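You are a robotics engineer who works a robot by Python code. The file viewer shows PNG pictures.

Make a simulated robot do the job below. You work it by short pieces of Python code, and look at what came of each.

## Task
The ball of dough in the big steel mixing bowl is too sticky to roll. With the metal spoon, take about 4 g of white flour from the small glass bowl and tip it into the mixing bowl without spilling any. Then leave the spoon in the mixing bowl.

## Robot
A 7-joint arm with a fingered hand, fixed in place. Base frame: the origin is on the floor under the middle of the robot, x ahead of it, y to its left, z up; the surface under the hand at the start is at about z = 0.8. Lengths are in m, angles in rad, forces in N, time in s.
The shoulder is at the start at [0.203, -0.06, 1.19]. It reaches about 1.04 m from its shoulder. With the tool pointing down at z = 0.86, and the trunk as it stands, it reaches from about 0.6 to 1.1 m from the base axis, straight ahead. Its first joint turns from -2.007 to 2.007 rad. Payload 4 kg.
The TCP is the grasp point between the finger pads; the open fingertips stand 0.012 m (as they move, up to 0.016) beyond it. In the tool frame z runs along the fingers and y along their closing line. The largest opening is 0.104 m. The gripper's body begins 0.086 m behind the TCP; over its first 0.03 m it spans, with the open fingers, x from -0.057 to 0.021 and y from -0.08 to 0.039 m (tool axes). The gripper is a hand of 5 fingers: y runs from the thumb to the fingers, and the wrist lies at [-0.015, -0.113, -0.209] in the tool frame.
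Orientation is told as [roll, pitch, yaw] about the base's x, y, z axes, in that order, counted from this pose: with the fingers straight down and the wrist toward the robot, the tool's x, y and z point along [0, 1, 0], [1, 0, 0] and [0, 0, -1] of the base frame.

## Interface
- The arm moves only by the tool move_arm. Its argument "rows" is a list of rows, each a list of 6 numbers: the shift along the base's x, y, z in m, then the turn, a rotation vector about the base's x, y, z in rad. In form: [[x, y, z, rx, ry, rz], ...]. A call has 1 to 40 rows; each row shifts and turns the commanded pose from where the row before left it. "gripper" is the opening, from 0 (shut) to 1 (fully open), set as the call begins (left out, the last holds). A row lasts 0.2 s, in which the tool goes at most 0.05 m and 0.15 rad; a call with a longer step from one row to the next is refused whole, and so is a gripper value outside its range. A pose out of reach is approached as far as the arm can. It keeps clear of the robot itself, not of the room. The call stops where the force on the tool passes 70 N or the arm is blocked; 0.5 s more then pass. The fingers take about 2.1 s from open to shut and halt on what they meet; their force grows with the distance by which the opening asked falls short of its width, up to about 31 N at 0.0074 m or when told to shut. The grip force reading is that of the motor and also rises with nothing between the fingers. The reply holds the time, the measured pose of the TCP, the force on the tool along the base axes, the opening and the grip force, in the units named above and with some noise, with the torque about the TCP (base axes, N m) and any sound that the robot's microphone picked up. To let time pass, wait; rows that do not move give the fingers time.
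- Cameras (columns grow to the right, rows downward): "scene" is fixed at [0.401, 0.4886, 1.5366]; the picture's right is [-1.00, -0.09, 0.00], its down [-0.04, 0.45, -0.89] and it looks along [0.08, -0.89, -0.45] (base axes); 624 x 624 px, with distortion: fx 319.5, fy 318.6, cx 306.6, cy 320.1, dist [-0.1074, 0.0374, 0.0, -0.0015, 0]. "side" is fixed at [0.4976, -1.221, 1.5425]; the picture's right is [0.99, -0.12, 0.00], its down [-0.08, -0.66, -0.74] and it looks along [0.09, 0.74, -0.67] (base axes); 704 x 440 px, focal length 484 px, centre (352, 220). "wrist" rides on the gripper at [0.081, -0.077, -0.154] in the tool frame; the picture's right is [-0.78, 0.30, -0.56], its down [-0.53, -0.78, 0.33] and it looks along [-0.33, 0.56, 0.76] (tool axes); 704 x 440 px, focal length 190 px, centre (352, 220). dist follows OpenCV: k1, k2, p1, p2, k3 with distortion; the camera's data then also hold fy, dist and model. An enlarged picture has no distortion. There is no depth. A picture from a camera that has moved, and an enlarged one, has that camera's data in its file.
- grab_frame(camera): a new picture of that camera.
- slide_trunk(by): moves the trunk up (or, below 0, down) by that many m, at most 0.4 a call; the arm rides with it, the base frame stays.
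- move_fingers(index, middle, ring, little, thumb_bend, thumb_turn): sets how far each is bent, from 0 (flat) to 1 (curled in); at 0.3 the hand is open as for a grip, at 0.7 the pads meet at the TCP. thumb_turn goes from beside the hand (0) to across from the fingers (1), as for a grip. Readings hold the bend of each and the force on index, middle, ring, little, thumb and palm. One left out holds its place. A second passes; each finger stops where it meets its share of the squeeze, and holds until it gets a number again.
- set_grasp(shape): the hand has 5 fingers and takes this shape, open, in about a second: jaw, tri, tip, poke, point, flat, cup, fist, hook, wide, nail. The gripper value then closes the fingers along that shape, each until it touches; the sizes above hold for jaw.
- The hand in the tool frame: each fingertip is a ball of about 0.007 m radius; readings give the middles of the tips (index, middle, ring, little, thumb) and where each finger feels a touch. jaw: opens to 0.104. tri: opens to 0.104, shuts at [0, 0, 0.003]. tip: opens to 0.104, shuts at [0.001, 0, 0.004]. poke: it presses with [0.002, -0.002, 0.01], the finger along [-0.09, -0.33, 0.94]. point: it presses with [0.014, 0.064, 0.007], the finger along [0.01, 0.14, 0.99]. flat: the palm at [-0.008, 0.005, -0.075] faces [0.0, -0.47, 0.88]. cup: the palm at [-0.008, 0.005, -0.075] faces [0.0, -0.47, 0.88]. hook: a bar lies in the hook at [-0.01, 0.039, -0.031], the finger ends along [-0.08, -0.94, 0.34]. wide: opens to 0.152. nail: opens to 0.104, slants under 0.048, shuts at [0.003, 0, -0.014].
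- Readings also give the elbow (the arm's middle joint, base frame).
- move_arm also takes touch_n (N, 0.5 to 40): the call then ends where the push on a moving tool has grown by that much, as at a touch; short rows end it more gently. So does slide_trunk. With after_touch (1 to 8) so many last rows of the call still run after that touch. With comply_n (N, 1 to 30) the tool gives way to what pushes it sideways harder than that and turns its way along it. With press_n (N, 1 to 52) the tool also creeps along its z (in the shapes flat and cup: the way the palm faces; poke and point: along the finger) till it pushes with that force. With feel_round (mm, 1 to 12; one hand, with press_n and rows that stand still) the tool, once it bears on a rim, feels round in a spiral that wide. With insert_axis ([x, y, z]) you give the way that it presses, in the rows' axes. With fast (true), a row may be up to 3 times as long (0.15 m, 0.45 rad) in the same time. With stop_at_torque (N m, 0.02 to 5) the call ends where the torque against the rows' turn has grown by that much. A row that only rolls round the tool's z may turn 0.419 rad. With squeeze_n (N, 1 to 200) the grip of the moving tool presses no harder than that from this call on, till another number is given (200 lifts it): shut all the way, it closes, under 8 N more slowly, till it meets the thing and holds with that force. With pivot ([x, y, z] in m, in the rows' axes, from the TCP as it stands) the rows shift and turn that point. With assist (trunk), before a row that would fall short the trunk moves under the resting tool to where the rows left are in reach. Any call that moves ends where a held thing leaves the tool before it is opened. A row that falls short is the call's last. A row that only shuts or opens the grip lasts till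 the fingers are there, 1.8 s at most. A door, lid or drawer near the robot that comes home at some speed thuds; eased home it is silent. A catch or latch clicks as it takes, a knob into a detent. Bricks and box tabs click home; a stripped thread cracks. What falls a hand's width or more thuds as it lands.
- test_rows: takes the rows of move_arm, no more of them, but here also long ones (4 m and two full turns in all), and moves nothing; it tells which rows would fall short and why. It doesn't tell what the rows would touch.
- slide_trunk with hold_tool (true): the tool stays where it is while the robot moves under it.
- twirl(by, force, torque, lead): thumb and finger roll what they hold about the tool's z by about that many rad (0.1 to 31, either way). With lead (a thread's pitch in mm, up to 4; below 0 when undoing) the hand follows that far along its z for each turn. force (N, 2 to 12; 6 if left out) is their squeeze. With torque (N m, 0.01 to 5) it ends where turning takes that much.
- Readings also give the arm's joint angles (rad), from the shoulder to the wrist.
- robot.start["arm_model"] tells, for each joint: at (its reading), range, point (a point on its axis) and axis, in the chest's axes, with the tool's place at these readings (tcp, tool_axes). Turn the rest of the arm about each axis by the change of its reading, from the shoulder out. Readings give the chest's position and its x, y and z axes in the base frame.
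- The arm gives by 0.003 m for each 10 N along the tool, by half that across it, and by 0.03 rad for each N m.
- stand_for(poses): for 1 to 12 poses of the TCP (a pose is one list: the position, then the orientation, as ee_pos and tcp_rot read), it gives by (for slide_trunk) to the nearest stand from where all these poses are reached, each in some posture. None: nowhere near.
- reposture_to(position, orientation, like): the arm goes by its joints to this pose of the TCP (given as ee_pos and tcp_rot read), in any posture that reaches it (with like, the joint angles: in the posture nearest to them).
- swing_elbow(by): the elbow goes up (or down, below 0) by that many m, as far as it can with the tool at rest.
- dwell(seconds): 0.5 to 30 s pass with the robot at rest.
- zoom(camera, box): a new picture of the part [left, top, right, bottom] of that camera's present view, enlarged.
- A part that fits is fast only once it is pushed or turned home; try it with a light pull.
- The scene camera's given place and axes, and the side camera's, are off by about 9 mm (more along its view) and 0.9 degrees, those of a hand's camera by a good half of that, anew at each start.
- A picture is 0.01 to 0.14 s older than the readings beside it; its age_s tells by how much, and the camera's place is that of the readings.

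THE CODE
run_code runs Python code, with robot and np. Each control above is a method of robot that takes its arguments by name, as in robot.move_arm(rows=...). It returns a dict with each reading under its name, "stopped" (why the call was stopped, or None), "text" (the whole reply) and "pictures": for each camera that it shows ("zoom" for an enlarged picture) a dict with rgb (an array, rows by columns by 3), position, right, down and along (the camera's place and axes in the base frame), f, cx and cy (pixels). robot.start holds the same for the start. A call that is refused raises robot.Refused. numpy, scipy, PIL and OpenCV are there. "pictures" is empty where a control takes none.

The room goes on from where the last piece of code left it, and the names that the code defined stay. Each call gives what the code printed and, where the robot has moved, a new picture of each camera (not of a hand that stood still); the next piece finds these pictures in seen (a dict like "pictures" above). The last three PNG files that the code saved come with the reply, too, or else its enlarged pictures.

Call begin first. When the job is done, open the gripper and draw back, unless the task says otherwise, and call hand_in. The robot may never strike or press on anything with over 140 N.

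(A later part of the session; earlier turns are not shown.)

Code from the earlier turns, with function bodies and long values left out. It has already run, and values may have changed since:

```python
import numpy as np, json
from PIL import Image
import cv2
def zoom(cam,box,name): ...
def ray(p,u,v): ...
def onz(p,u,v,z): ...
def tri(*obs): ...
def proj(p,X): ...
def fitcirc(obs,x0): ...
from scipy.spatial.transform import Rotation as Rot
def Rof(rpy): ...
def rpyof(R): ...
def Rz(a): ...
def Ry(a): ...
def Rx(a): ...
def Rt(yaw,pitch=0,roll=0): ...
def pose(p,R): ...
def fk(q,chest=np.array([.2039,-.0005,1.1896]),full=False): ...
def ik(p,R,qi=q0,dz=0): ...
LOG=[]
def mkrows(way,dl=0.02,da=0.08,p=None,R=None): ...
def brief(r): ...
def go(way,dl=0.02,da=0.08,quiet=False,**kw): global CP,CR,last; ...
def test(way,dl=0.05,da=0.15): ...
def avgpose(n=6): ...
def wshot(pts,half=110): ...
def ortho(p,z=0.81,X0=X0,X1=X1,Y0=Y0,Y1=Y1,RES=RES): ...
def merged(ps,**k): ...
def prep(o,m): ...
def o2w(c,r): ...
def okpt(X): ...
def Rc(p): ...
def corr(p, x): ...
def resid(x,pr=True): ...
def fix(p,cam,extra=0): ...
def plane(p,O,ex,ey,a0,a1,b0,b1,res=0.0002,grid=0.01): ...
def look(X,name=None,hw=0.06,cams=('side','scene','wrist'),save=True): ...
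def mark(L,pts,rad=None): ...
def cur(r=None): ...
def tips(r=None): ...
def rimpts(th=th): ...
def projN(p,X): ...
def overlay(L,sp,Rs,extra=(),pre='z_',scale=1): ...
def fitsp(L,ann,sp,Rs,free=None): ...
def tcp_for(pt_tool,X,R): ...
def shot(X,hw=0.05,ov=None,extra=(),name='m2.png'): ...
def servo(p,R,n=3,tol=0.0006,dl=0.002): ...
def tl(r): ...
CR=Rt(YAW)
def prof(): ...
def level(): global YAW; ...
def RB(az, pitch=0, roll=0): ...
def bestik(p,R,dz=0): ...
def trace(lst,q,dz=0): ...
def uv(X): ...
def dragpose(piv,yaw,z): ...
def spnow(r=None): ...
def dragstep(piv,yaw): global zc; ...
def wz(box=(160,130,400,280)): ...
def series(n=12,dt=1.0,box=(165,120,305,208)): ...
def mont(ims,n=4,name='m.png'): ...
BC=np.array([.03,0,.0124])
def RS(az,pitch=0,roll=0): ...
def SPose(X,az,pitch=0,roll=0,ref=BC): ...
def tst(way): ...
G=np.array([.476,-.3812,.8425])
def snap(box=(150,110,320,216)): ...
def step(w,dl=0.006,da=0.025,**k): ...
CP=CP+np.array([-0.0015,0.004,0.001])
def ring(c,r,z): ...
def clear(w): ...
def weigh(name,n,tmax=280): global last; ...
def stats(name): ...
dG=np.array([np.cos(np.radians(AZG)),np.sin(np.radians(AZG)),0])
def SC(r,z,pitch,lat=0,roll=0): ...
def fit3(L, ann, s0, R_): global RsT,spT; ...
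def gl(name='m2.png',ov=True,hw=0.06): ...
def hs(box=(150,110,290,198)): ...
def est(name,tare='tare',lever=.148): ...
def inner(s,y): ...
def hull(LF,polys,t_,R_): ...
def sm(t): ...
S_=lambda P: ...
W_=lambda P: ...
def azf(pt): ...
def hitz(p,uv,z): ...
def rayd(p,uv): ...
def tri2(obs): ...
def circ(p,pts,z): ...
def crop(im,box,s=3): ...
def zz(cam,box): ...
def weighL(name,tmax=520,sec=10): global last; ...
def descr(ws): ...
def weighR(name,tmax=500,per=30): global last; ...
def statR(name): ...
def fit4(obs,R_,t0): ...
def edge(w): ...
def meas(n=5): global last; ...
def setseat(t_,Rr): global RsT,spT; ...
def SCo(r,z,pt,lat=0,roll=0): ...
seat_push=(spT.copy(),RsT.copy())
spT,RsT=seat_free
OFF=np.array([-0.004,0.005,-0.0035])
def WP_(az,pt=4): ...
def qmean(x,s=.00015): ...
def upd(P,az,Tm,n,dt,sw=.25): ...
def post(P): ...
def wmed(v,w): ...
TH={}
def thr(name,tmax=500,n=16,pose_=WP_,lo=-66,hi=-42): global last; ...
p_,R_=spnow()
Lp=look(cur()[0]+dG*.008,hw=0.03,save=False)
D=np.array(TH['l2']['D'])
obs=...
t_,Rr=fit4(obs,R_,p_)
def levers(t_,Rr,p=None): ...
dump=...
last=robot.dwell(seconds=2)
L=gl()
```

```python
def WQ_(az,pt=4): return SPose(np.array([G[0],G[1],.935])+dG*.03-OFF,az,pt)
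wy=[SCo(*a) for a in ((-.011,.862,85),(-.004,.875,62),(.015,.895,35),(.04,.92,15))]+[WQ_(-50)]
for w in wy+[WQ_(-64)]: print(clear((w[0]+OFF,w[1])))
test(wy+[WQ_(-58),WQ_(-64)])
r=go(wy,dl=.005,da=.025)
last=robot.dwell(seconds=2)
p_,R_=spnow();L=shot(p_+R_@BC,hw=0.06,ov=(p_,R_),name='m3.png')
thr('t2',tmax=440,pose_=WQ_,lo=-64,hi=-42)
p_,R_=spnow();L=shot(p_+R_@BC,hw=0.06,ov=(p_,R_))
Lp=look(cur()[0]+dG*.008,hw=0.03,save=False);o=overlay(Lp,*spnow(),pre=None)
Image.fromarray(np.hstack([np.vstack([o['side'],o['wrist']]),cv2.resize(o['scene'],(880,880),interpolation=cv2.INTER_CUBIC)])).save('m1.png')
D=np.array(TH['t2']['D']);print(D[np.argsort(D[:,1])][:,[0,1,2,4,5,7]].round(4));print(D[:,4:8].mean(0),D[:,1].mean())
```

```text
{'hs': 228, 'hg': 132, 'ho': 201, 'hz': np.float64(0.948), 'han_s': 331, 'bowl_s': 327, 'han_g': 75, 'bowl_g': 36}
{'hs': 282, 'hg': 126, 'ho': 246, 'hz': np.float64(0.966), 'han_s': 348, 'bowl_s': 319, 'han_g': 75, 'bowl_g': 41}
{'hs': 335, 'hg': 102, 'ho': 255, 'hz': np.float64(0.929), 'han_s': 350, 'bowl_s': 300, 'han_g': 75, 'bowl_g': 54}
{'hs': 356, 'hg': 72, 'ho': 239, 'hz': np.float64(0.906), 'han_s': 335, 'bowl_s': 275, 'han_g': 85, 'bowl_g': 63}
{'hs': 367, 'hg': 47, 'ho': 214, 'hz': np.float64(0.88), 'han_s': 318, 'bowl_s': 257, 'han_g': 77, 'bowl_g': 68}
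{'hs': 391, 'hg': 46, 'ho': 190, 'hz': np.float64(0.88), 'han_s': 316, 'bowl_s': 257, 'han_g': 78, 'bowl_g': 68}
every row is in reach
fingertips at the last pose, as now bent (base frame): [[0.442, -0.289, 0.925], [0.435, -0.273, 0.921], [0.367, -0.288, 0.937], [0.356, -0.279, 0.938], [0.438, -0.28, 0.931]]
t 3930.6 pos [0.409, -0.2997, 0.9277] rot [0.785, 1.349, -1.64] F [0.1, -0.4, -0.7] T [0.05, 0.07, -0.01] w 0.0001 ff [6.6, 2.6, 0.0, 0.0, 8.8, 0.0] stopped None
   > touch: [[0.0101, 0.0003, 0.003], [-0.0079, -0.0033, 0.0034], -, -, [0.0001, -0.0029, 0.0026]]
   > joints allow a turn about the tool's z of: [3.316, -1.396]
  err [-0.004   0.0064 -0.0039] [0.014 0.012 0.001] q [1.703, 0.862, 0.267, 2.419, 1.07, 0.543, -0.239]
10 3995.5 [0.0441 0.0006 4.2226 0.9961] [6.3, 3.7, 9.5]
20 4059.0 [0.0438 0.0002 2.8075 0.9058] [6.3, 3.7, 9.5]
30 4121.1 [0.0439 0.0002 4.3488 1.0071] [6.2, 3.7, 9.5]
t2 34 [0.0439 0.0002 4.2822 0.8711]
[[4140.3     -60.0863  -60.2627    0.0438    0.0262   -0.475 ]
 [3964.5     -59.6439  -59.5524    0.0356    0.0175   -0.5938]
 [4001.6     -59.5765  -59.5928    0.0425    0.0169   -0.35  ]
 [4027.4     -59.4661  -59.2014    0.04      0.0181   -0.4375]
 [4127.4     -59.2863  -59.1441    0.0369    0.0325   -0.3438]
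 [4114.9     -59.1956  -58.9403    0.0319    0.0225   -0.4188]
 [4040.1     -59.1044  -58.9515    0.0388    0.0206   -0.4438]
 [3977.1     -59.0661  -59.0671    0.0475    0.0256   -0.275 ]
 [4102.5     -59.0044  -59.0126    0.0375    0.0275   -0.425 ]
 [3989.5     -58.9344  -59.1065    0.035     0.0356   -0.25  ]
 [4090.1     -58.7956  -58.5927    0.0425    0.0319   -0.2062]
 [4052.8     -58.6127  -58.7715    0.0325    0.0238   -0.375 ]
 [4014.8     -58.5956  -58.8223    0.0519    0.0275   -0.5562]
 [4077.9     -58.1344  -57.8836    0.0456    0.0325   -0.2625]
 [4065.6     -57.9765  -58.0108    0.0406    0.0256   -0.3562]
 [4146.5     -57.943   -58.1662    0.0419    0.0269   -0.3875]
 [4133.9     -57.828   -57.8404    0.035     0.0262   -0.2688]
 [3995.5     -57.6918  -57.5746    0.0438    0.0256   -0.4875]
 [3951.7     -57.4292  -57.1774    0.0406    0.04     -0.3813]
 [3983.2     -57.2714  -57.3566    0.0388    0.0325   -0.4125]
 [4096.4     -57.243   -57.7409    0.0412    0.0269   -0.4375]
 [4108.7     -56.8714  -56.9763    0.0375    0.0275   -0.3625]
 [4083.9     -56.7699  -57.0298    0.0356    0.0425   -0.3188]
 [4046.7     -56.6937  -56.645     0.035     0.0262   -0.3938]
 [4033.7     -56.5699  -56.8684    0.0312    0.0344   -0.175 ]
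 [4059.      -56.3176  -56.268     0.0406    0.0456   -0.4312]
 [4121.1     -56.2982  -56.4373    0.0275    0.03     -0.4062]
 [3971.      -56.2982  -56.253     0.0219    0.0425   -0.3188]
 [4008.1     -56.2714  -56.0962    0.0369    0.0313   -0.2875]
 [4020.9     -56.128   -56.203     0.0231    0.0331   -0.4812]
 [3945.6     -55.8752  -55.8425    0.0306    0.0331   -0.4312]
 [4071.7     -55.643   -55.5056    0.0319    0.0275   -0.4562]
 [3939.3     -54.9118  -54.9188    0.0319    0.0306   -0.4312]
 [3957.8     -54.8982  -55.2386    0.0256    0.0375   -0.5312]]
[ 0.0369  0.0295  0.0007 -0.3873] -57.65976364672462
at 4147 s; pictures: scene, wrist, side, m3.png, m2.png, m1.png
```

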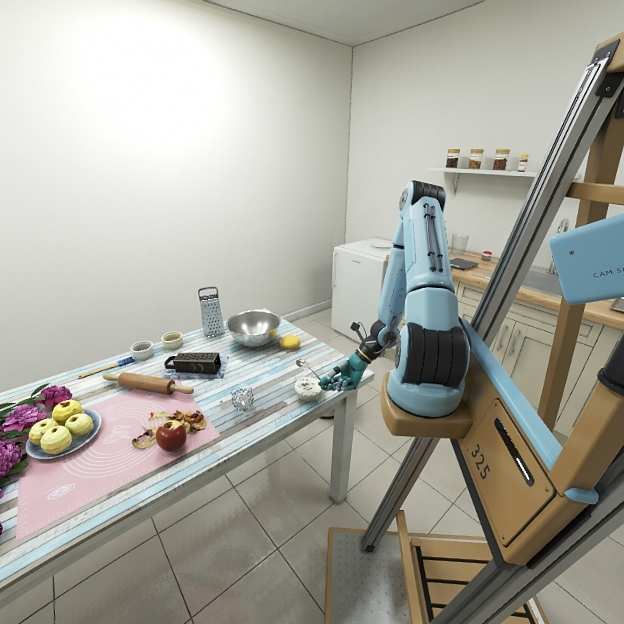

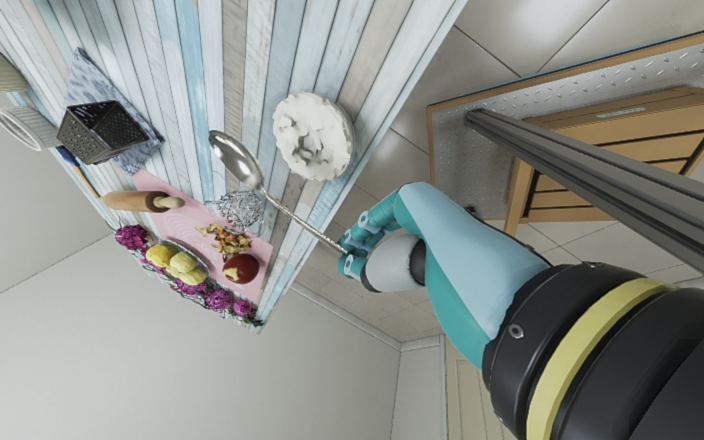

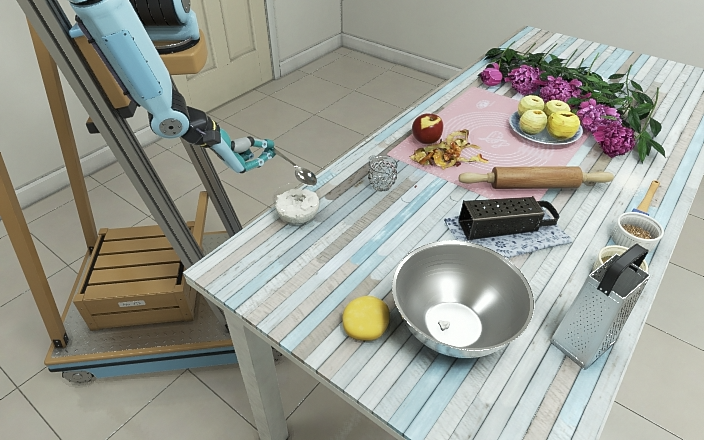

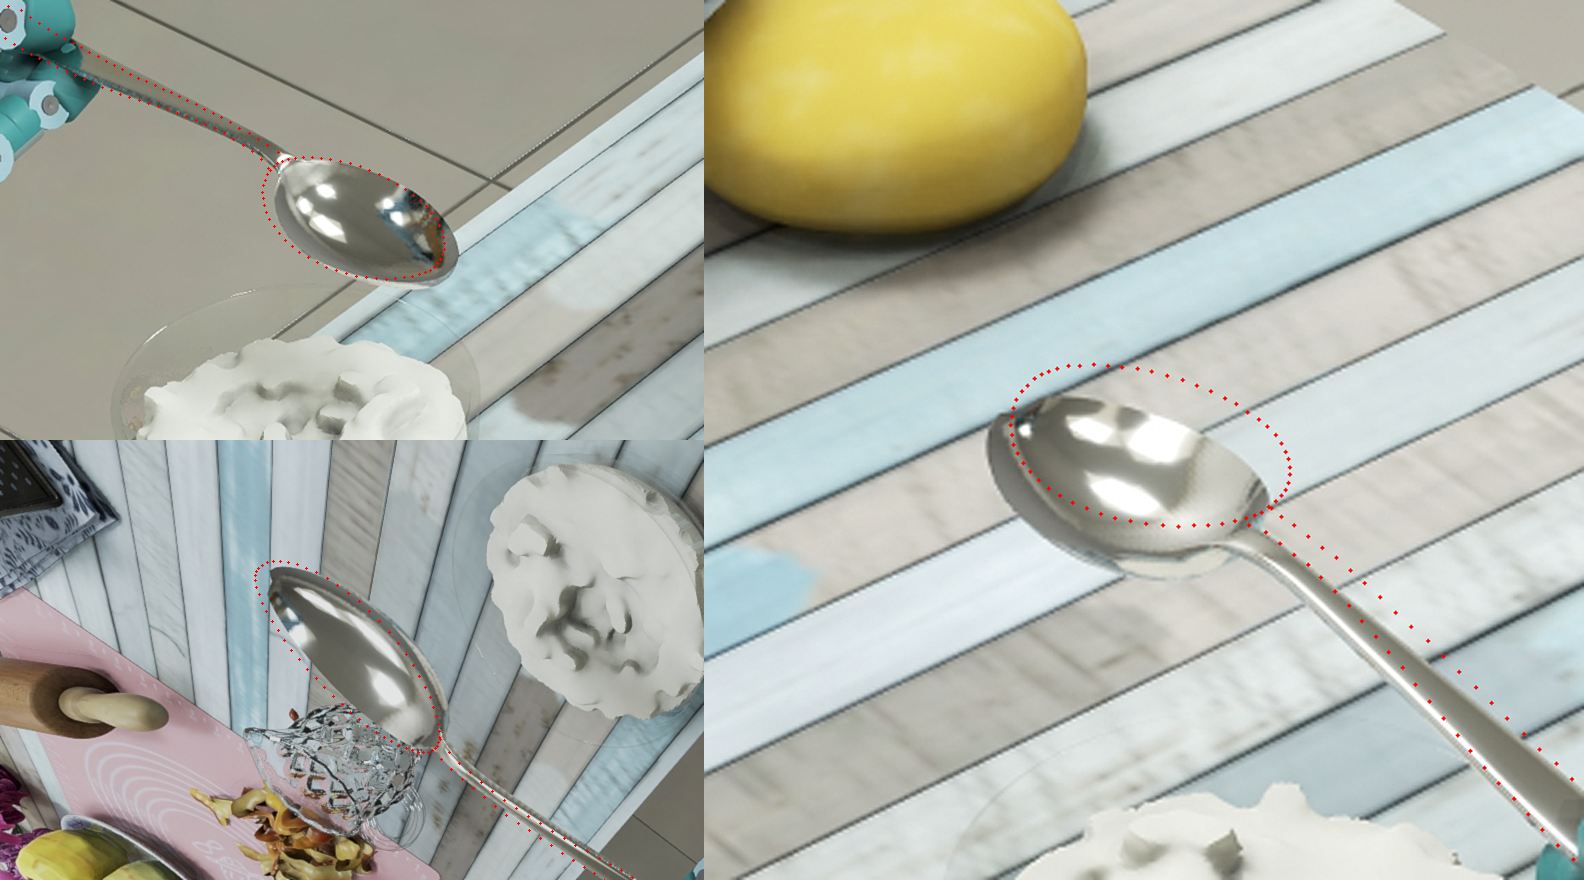

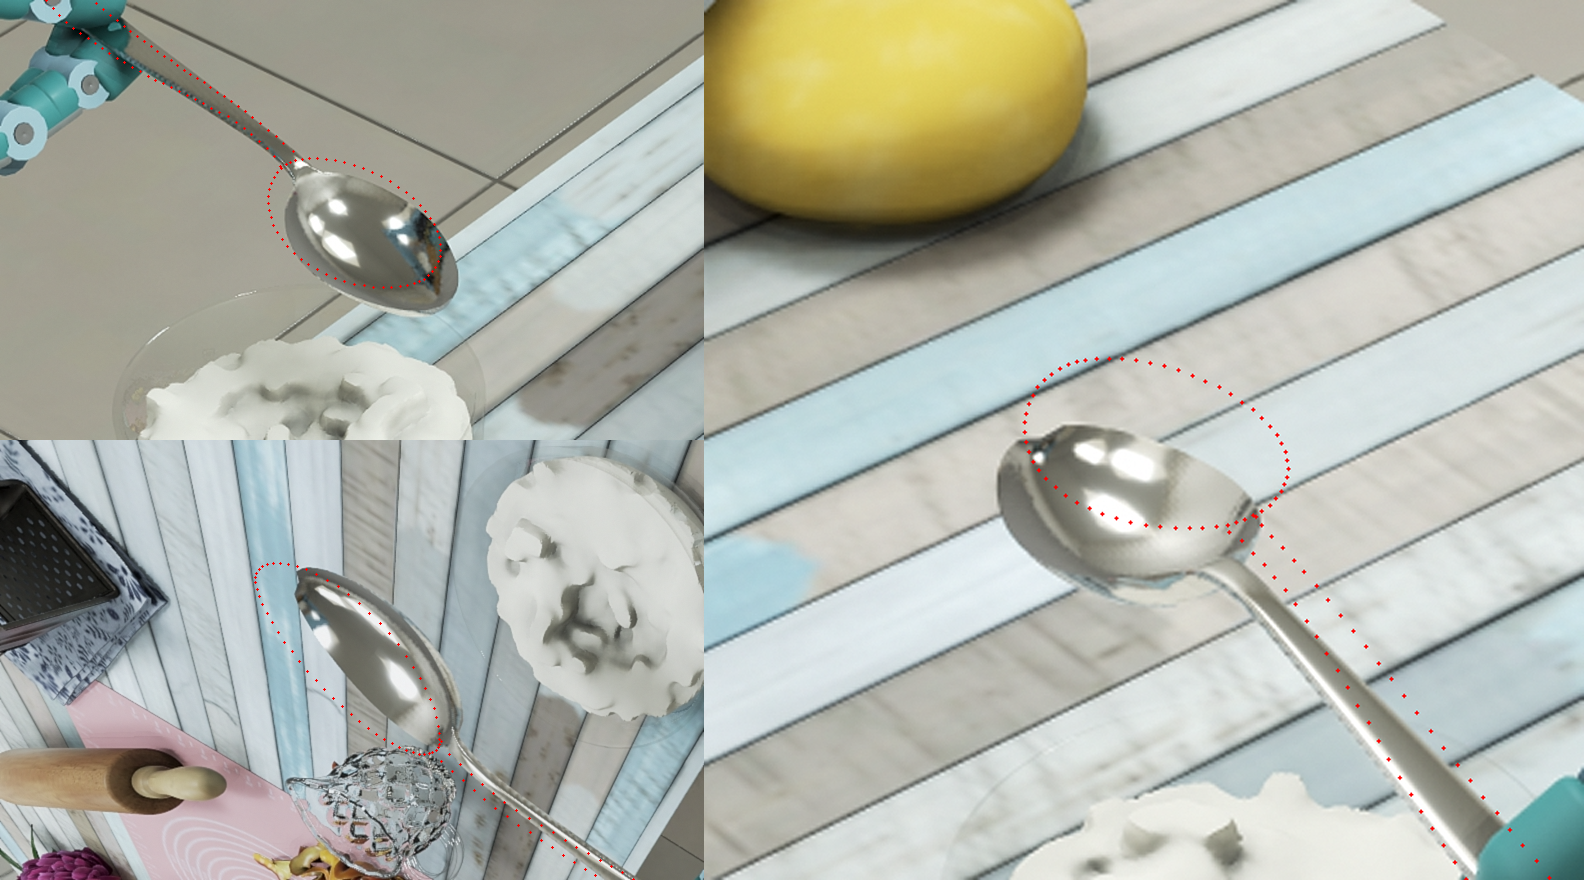

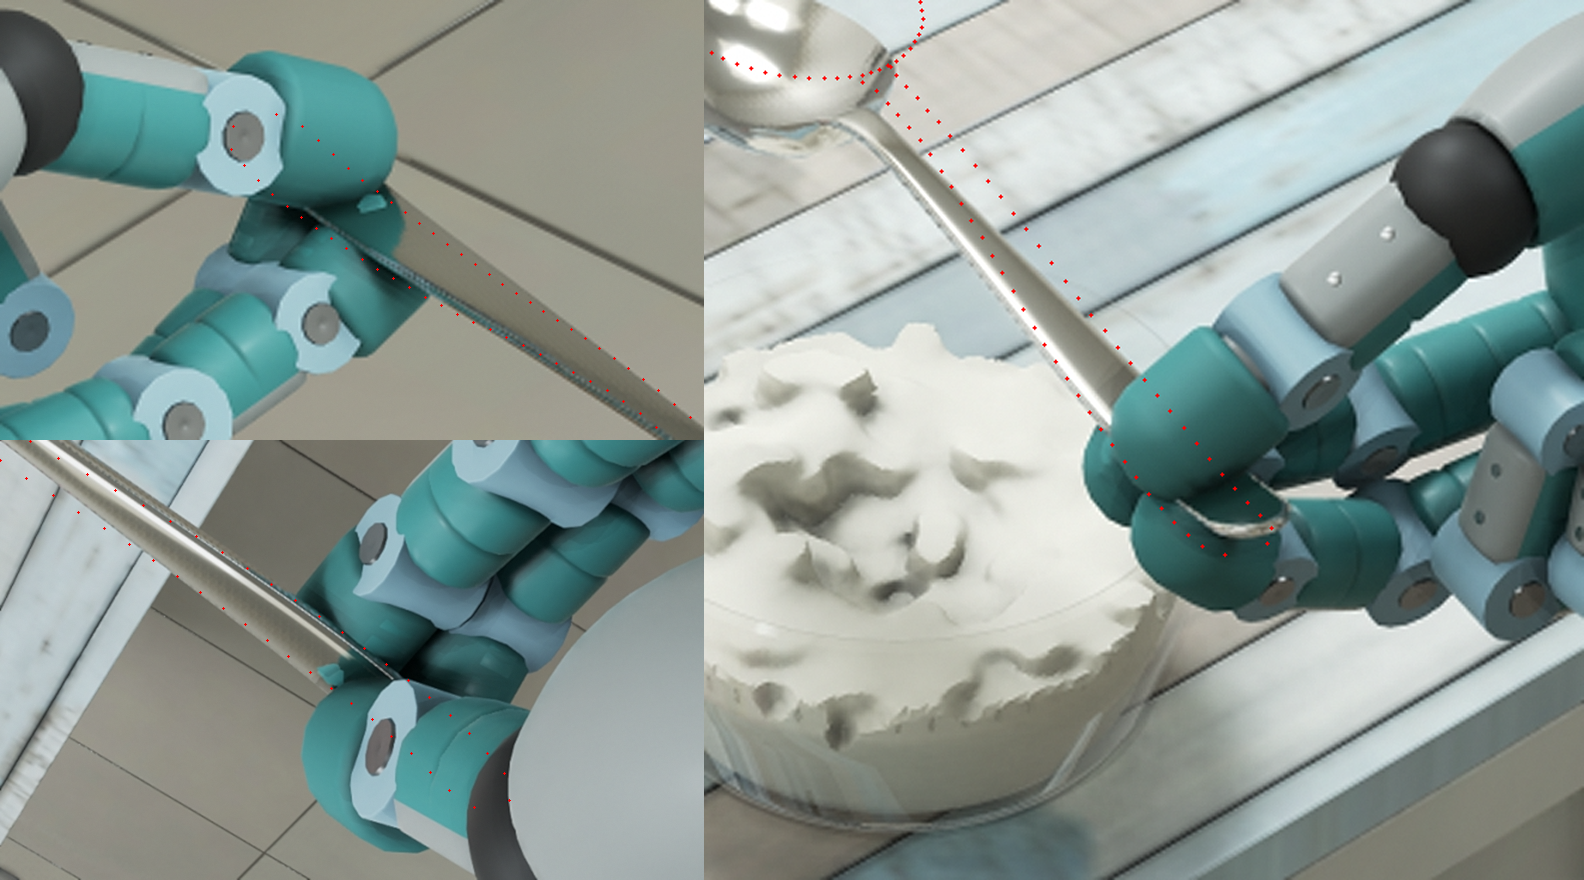

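```python
obs=[(L['side'],{'rim':[(286,222),(298,255),(330,285),(385,308),(435,310),(457,275),(440,230),(400,195),(345,173)],'neck':(302,168)}),
 (L['scene'],{'rim':S_([(997,485),(1012,445),(1070,425),(1140,434),(1200,459),(1250,497),(1260,525),(1110,577),(1050,558),(1012,525)]),'neck':S_([(1215,565)])[0]}),
 (L['wrist'],{'rim':W_([(298,572),(300,615),(335,678),(380,718),(420,737),(350,583),(400,620),(440,670)]),'neck':W_([(455,738)])[0]}),
 (Lp['scene'],{'han':S_([(900,187),(1000,300),(1105,425),(1185,510),(1225,533),(950,178),(1040,275),(1140,378),(1255,480),(1285,505)]),'end':S_([(1275,530)])[0]}),
 (Lp['side'],{'han':[(310,215),(420,292),(520,354),(620,417),(400,195),(500,272),(600,345),(680,403)]}),
 (Lp['wrist'],{'han':W_([(100,465),(200,535),(300,600),(380,660),(20,452),(150,550),(300,670)])})]
t_,Rr=fit4(obs,R_,p_); setseat(t_,Rr); print(levers(t_,Rr)); seat_t2=(spT.copy(),RsT.copy())
# plan with the seat that the spoon takes when pushed
dR=Rot.from_rotvec([0,np.radians(7.5),0]).as_matrix()
pin_=np.array([.164,0,.002]);Rp_=RsT@dR;sp_p=spT+RsT@pin_-Rp_@pin_
print('pushed',sp_p,Rp_[:,0],'old pushed',seat_push[0],seat_push[1][:,0])
spT,RsT=sp_p,Rp_; seat_push2=(spT.copy(),RsT.copy())
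OFF=np.array([-0.0045,0.005,-0.004])
ap=[WQ_(-47,2)]+[SCo(*a,lat=.001) for a in ((.035,.93,12),(.010,.90,35),(-.008,.875,54),(-.016,.855,65))]
for w in ap: print(clear((w[0]+OFF,w[1])))
test(ap)
r=go(ap,dl=.005,da=.025);last=robot.dwell(seconds=1)
L=gl()
```

```text
rms 0.84
[0.1568 0.045  0.0119] [[-0.959, 0.014, 0.284], [-0.277, 0.175, -0.945], [-0.063, -0.985, -0.164]]
az,pitch,roll [-55.4   9.6  -0.6]
index [154.8  -1.4   2. ]
middle [171.5  -1.5  -1.4]
thumb [164.   -1.3   1.4]
[np.float64(0.0937), np.float64(0.1521)]
pushed [0.1618 0.0245 0.0083] [-0.9876 -0.1516 -0.041 ] old pushed [0.1584 0.0222 0.0002] [-0.9912 -0.1318  0.0155]
{'hs': 364, 'hg': 44, 'ho': 218, 'hz': np.float64(0.875), 'han_s': 317, 'bowl_s': 257, 'han_g': 74, 'bowl_g': 68}
{'hs': 369, 'hg': 77, 'ho': 243, 'hz': np.float64(0.907), 'han_s': 341, 'bowl_s': 281, 'han_g': 90, 'bowl_g': 74}
{'hs': 342, 'hg': 112, 'ho': 259, 'hz': np.float64(0.933), 'han_s': 356, 'bowl_s': 305, 'han_g': 79, 'bowl_g': 58}
{'hs': 307, 'hg': 125, 'ho': 251, 'hz': np.float64(0.952), 'han_s': 359, 'bowl_s': 324, 'han_g': 68, 'bowl_g': 36}
{'hs': 281, 'hg': 121, 'ho': 237, 'hz': np.float64(0.953), 'han_s': 356, 'bowl_s': 334, 'han_g': 55, 'bowl_g': 20}
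every row is in reach
fingertips at the last pose, as now bent (base frame): [[0.405, -0.306, 0.985], [0.4, -0.301, 1.0], [0.356, -0.351, 1.024], [0.349, -0.351, 1.036], [0.408, -0.308, 0.997]]
t 4158.0 pos [0.4031, -0.3071, 0.994] rot [-1.431, 0.61, 2.573] F [0.4, 0.0, -0.5] T [0.01, 0.03, 0.02] w 0.0001 ff [5.5, 3.8, 0.1, 0.0, 9.1, 0.1] stopped None
   > touch: [[0.0081, 0.0001, 0.0035], [-0.0082, -0.0023, 0.0027], -, -, [-0.0007, -0.0032, 0.0029]]
   > joints allow a turn about the tool's z of: [1.92, -3.142]
  err [-0.0044  0.007  -0.0047] [0.006 0.008 0.001] q [1.042, 0.852, -0.269, 2.044, 0.469, 1.443, 1.052]
at 4159 s; pictures: scene, wrist, side, m2.png
```

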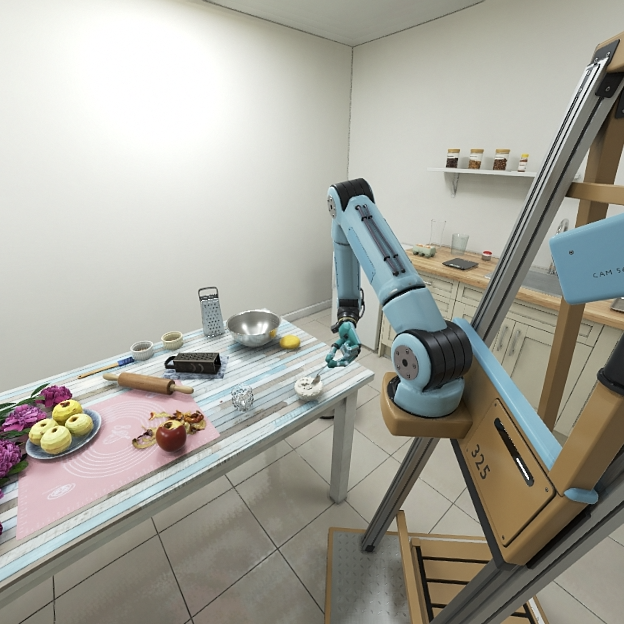

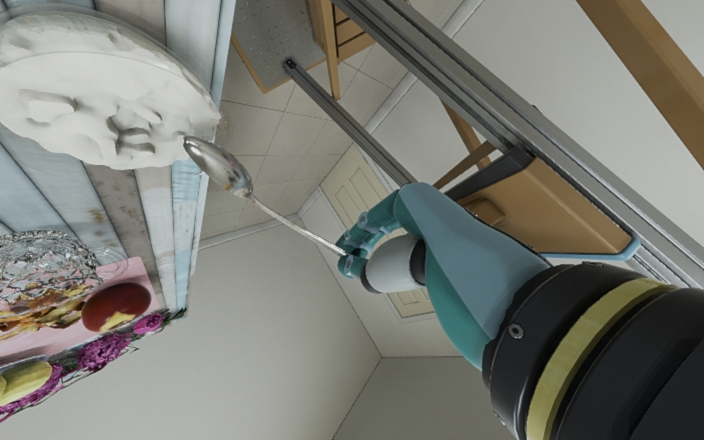

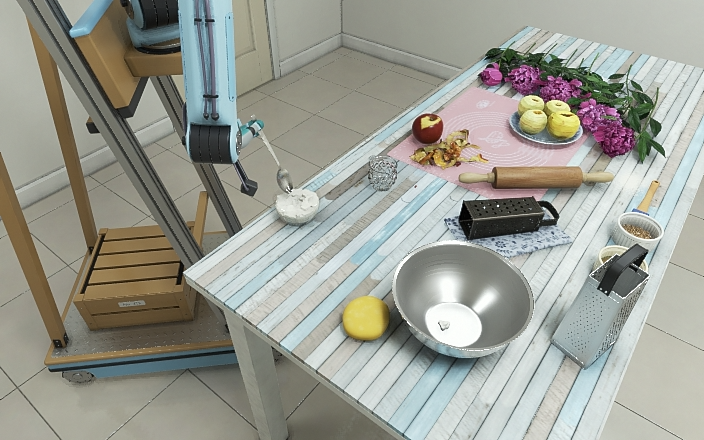

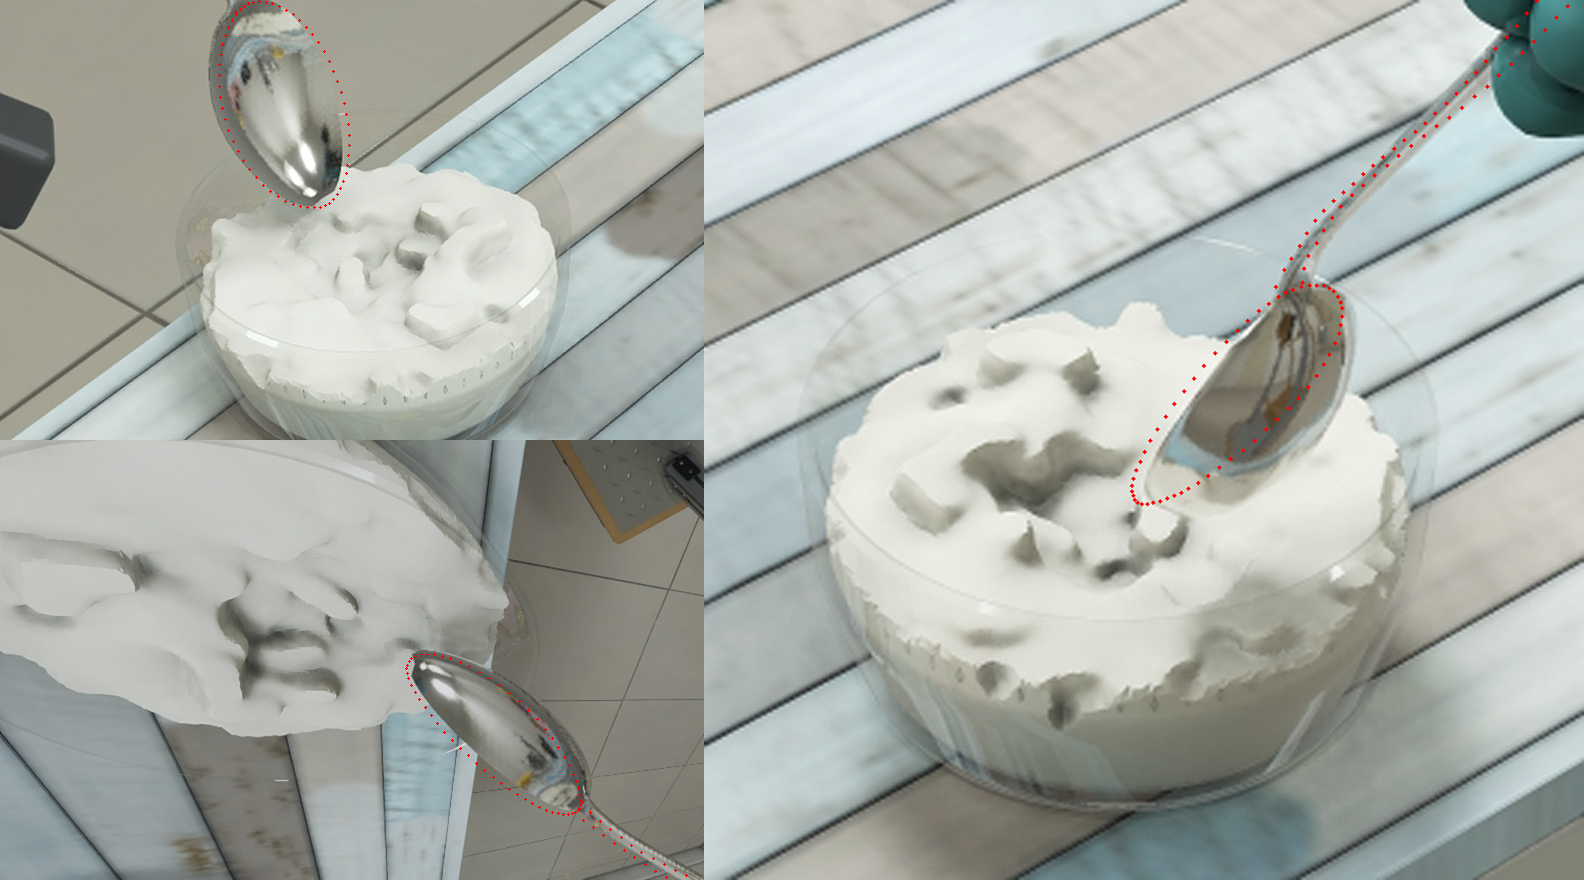

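```python
seg=[SCo(*a,lat=.001) for a in ((-.014,.842,65),(-.008,.830,61),(-.004,.825,58),(.003,.822,53),(.010,.821,47),(.015,.819,44),(.020,.818,41))]
for w in seg:
    c_=clear((w[0]+OFF,w[1]));print(c_['hg'],c_['han_g'],c_['bowl_g'],end=' | ')
print()
for w in seg:
    r=step(w,dl=.0018,da=.013)
    if r['stopped']: break
L=gl()
```

```text
109 43 15 | 94 31 14 | 87 26 16 | 79 23 19 | 72 22 21 | 66 20 24 | 61 19 21 | 
4160.9 err [-4.  7. -4.] q [1.044, 0.885, -0.264, 2.026, 0.476, 1.433, 1.047] ff [5.1, 4.3, 9.5] None
4163.5 err [-5.  7. -4.] q [1.061, 0.902, -0.251, 2.047, 0.499, 1.354, 0.981] ff [4.5, 4.5, 8.9] None
4165.0 err [-3.  6. -5.] q [1.075, 0.909, -0.243, 2.063, 0.517, 1.299, 0.934] ff [4.2, 4.8, 8.8] None
4167.0 err [-3.  5. -4.] q [1.115, 0.909, -0.206, 2.093, 0.536, 1.204, 0.864] ff [4.3, 5.1, 9.3] None
4169.2 err [-3.  5. -5.] q [1.15, 0.908, -0.183, 2.136, 0.576, 1.1, 0.759] ff [4.1, 5.1, 9.1] None
4170.6 err [-4.  7. -5.] q [1.173, 0.915, -0.166, 2.154, 0.6, 1.044, 0.698] ff [4.2, 4.9, 9.2] None
4171.9 err [-3.  6. -5.] q [1.194, 0.923, -0.15, 2.161, 0.623, 1.004, 0.648] ff [4.1, 5.0, 9.2] None
at 4172 s; pictures: scene, wrist, side, m2.png
```

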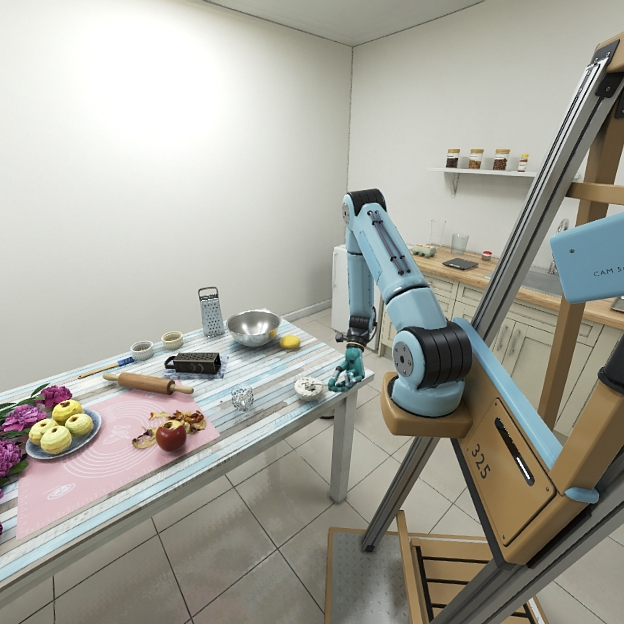

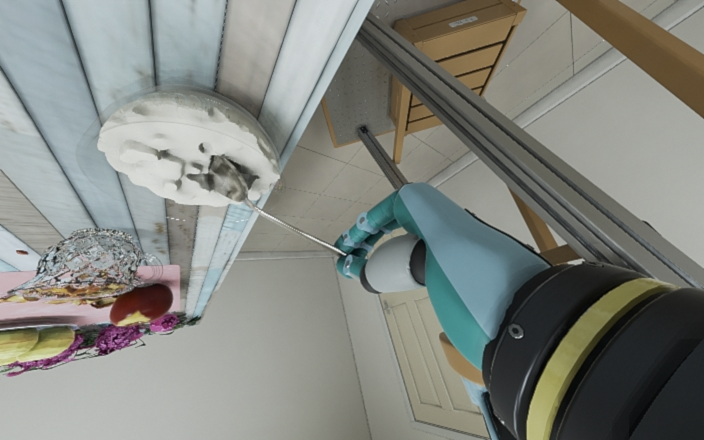

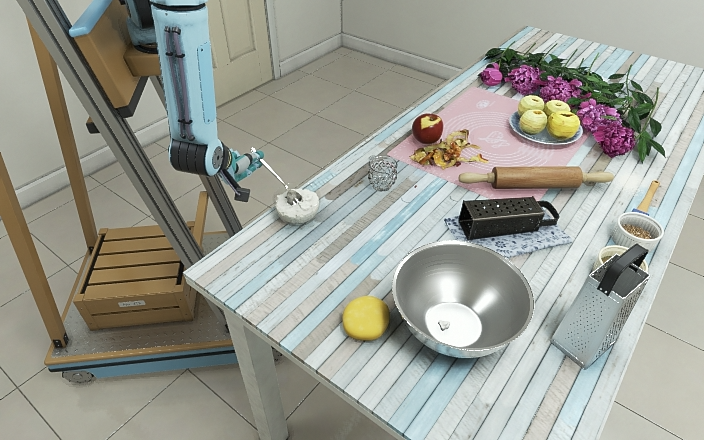

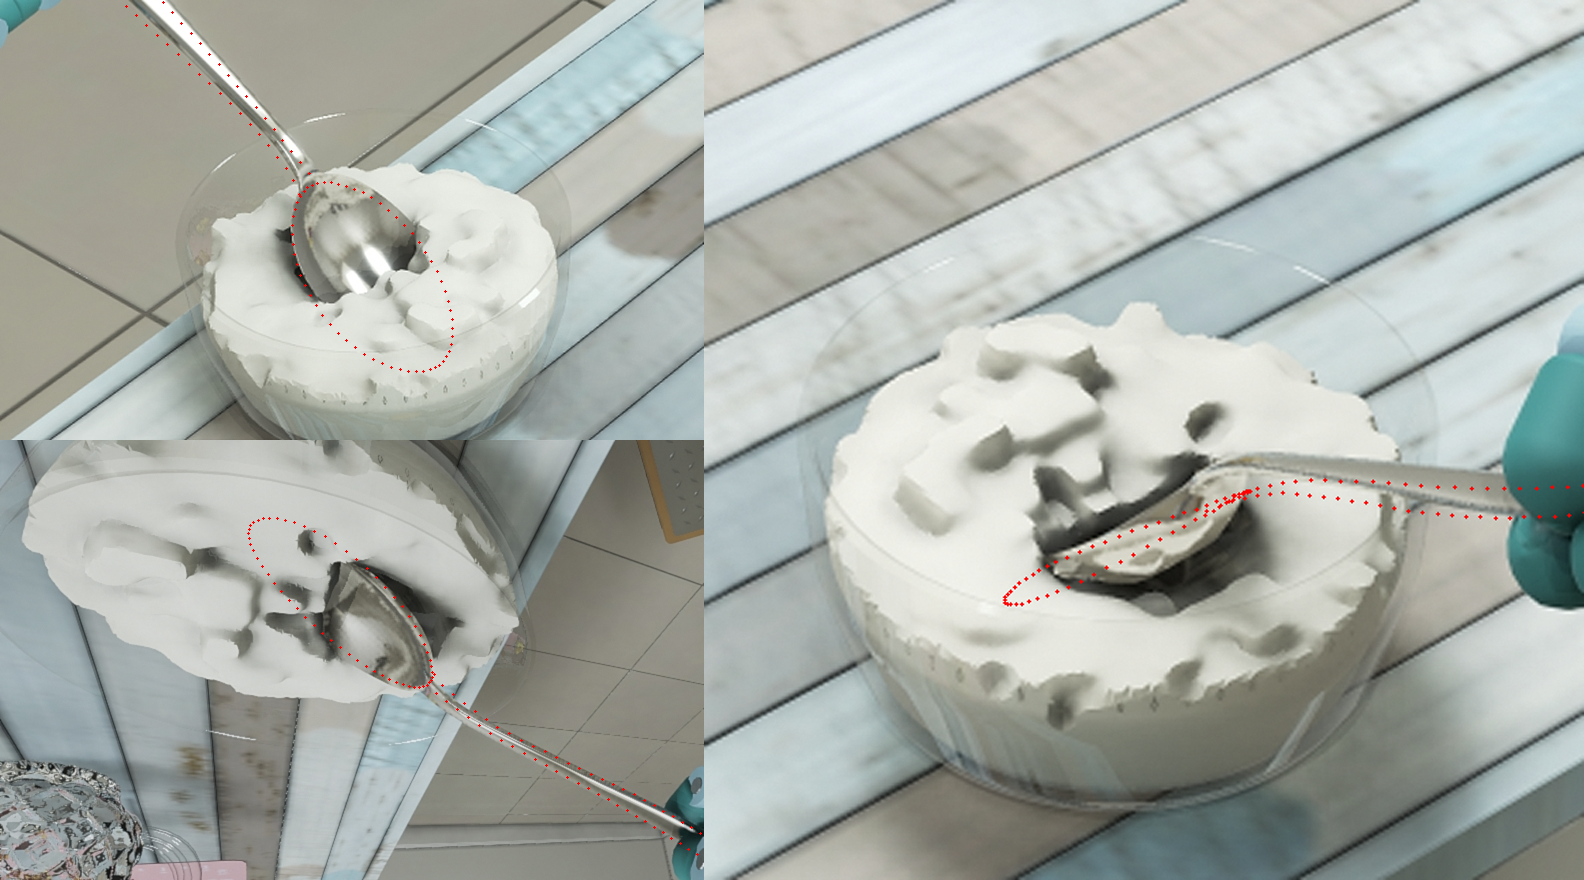

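```python
seg=[SCo(*a,lat=.001) for a in ((.013,.824,41),(.015,.832,35),(.018,.844,26),(.021,.858,16),(.024,.875,4))]
spT,RsT=seat_t2
seg+=[SCo(.024,.884,2),SCo(.024,.897,0)]
for w in seg:
    c_=clear((w[0]+OFF,w[1]));print(c_['hg'],c_['han_g'],c_['bowl_g'],end=' | ')
print()
for w in seg:
    r=step(w,dl=.0018,da=.013)
    if r['stopped']: break
last=robot.dwell(seconds=2)
p_,R_=spnow();L=shot(p_+R_@[.02,0,.0],hw=0.05,ov=(p_,R_))
```

```text
70 7 10 | 71 7 10 | 72 8 11 | 70 10 13 | 65 13 19 | 59 30 32 | 56 41 42 | 
4176.4 err [-4.  7. -6.] q [1.199, 0.908, -0.154, 2.183, 0.62, 0.998, 0.639] ff [4.6, 4.6, 9.5] None
4178.6 err [-4.  6. -5.] q [1.255, 0.899, -0.119, 2.234, 0.67, 0.901, 0.51] ff [4.9, 3.7, 8.5] None
4181.6 err [-4.  6. -4.] q [1.363, 0.906, -0.045, 2.295, 0.756, 0.766, 0.297] ff [5.7, 3.4, 8.9] None
4184.6 err [-5.  5. -4.] q [1.515, 0.941, 0.061, 2.344, 0.871, 0.62, 0.037] ff [6.4, 3.0, 9.0] None
4188.5 err [-5.  7. -3.] q [1.726, 1.018, 0.208, 2.381, 1.04, 0.473, -0.34] ff [6.7, 3.3, 9.6] None
4191.4 err [-4.  6. -4.] q [1.681, 1.025, 0.113, 2.412, 1.328, 0.588, -0.759] ff [7.0, 3.3, 9.8] None
4192.7 err [-4.  6. -4.] q [1.703, 1.012, 0.126, 2.424, 1.342, 0.595, -0.803] ff [6.9, 3.4, 9.7] None
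at 4195 s; pictures: scene, wrist, side, m2.png
```

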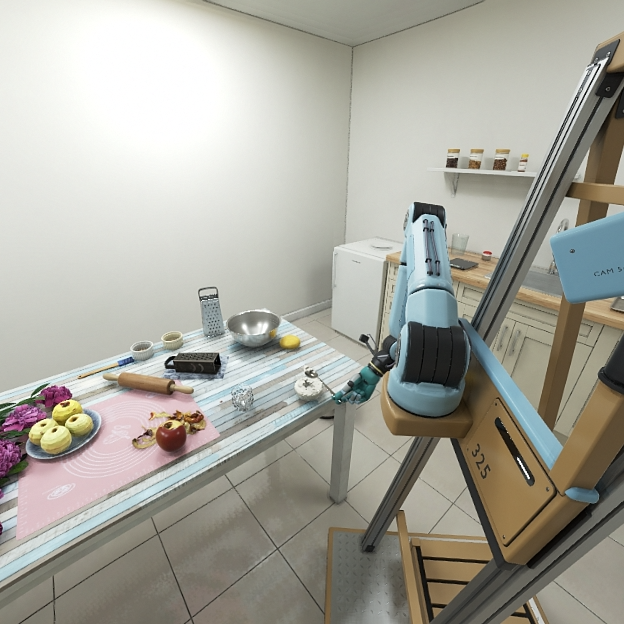

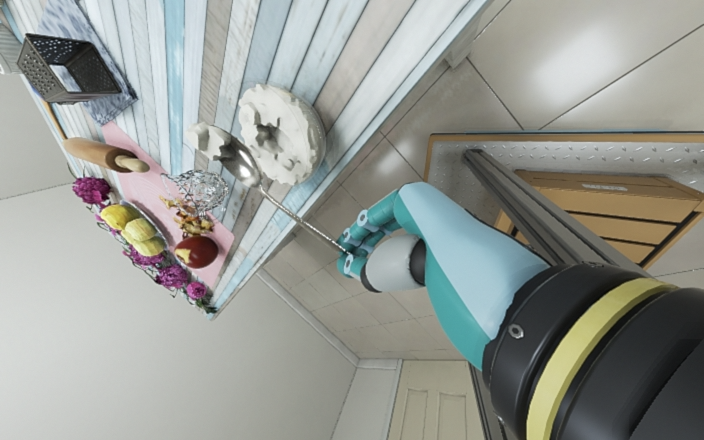

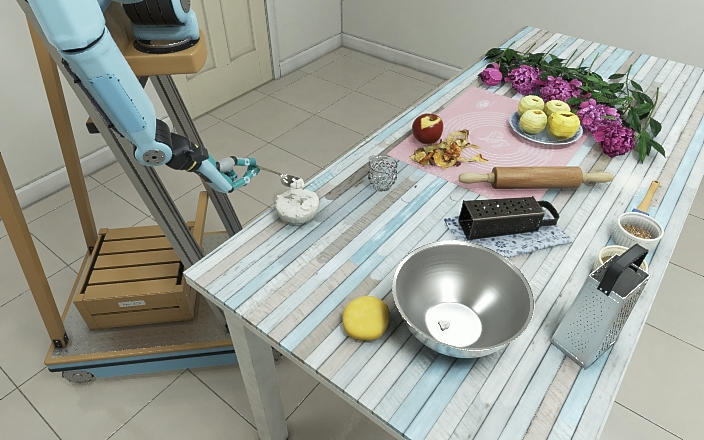

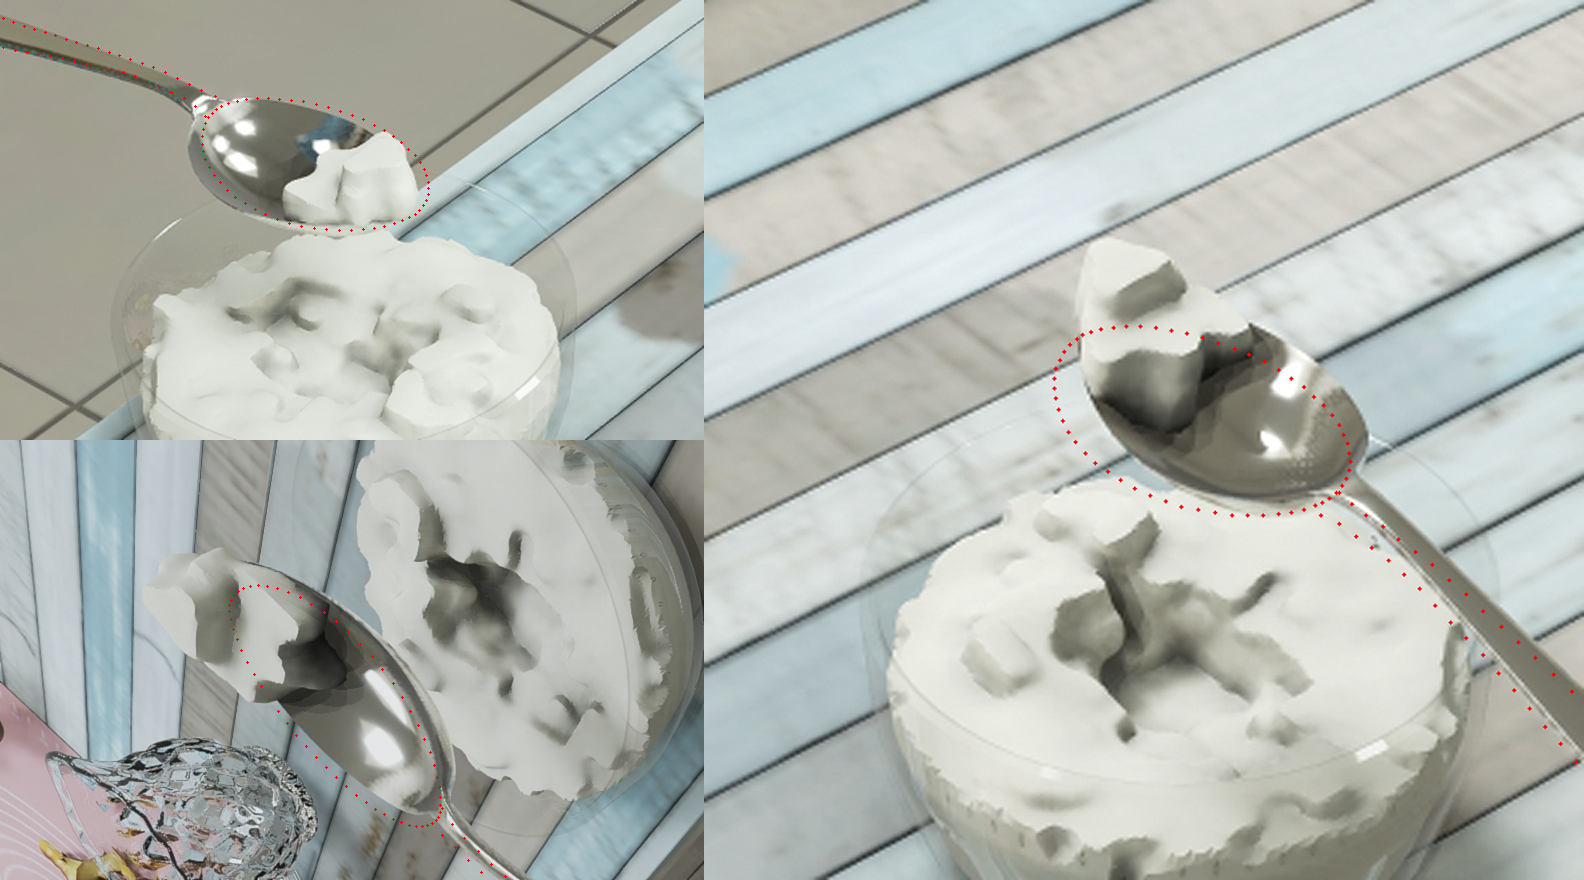

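```python
ann={'side':{'rim':np.array([(189,145),(200,178),(235,207),(280,221),(340,225),(400,220),(350,122),(300,103),(245,98)],float),'neck':np.array([203,105.])},
 'scene':{'rim':np.array(S_([(1085,385),(1115,438),(1170,480),(1240,498),(1320,494),(1368,440),(1345,385),(1300,348),(1255,325)])),'neck':np.array(S_([(1345,485)])[0])},
 'wrist':{'rim':np.array(W_([(240,562),(280,705),(325,758),(390,806),(300,583),(365,628),(420,695)]),float),'neck':np.array(W_([(446,808)])[0],float)}}
t_,Rr=fit3(L,ann,None,R_); print(spT,RsT)
LF3=look(t_+Rr@[.015,0,.018],hw=0.025,save=False); t3_,R3_=t_,Rr
o=overlay(LF3,t_,Rr,pre=None)
Image.fromarray(np.hstack([np.vstack([o['side'],o['wrist']]),cv2.resize(o['scene'],(880,880),interpolation=cv2.INTER_CUBIC)])).save('m3.png')
test([WP_(-47),WP_(-55),WP_(-62)])
```

```text
rms 0.79 dx [ 0.0004 -0.0008  0.0003] az,pitch,roll [-47.6  -0.7  -0. ] tip tool [0.161  0.0312 0.0031] tip r,lat,z [ 0.0239 -0.0048  0.8969]
[0.1577 0.0434 0.0052] [[-0.9664 -0.032   0.2549]
 [-0.2567  0.1608 -0.953 ]
 [-0.0104 -0.9865 -0.1636]]
every row is in reach
fingertips at the last pose, as now bent (base frame): [[0.418, -0.27, 0.885], [0.41, -0.254, 0.885], [0.342, -0.271, 0.898], [0.331, -0.263, 0.899], [0.413, -0.261, 0.894]]
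at 4195 s; pictures: scene, wrist, side, m3.png
```

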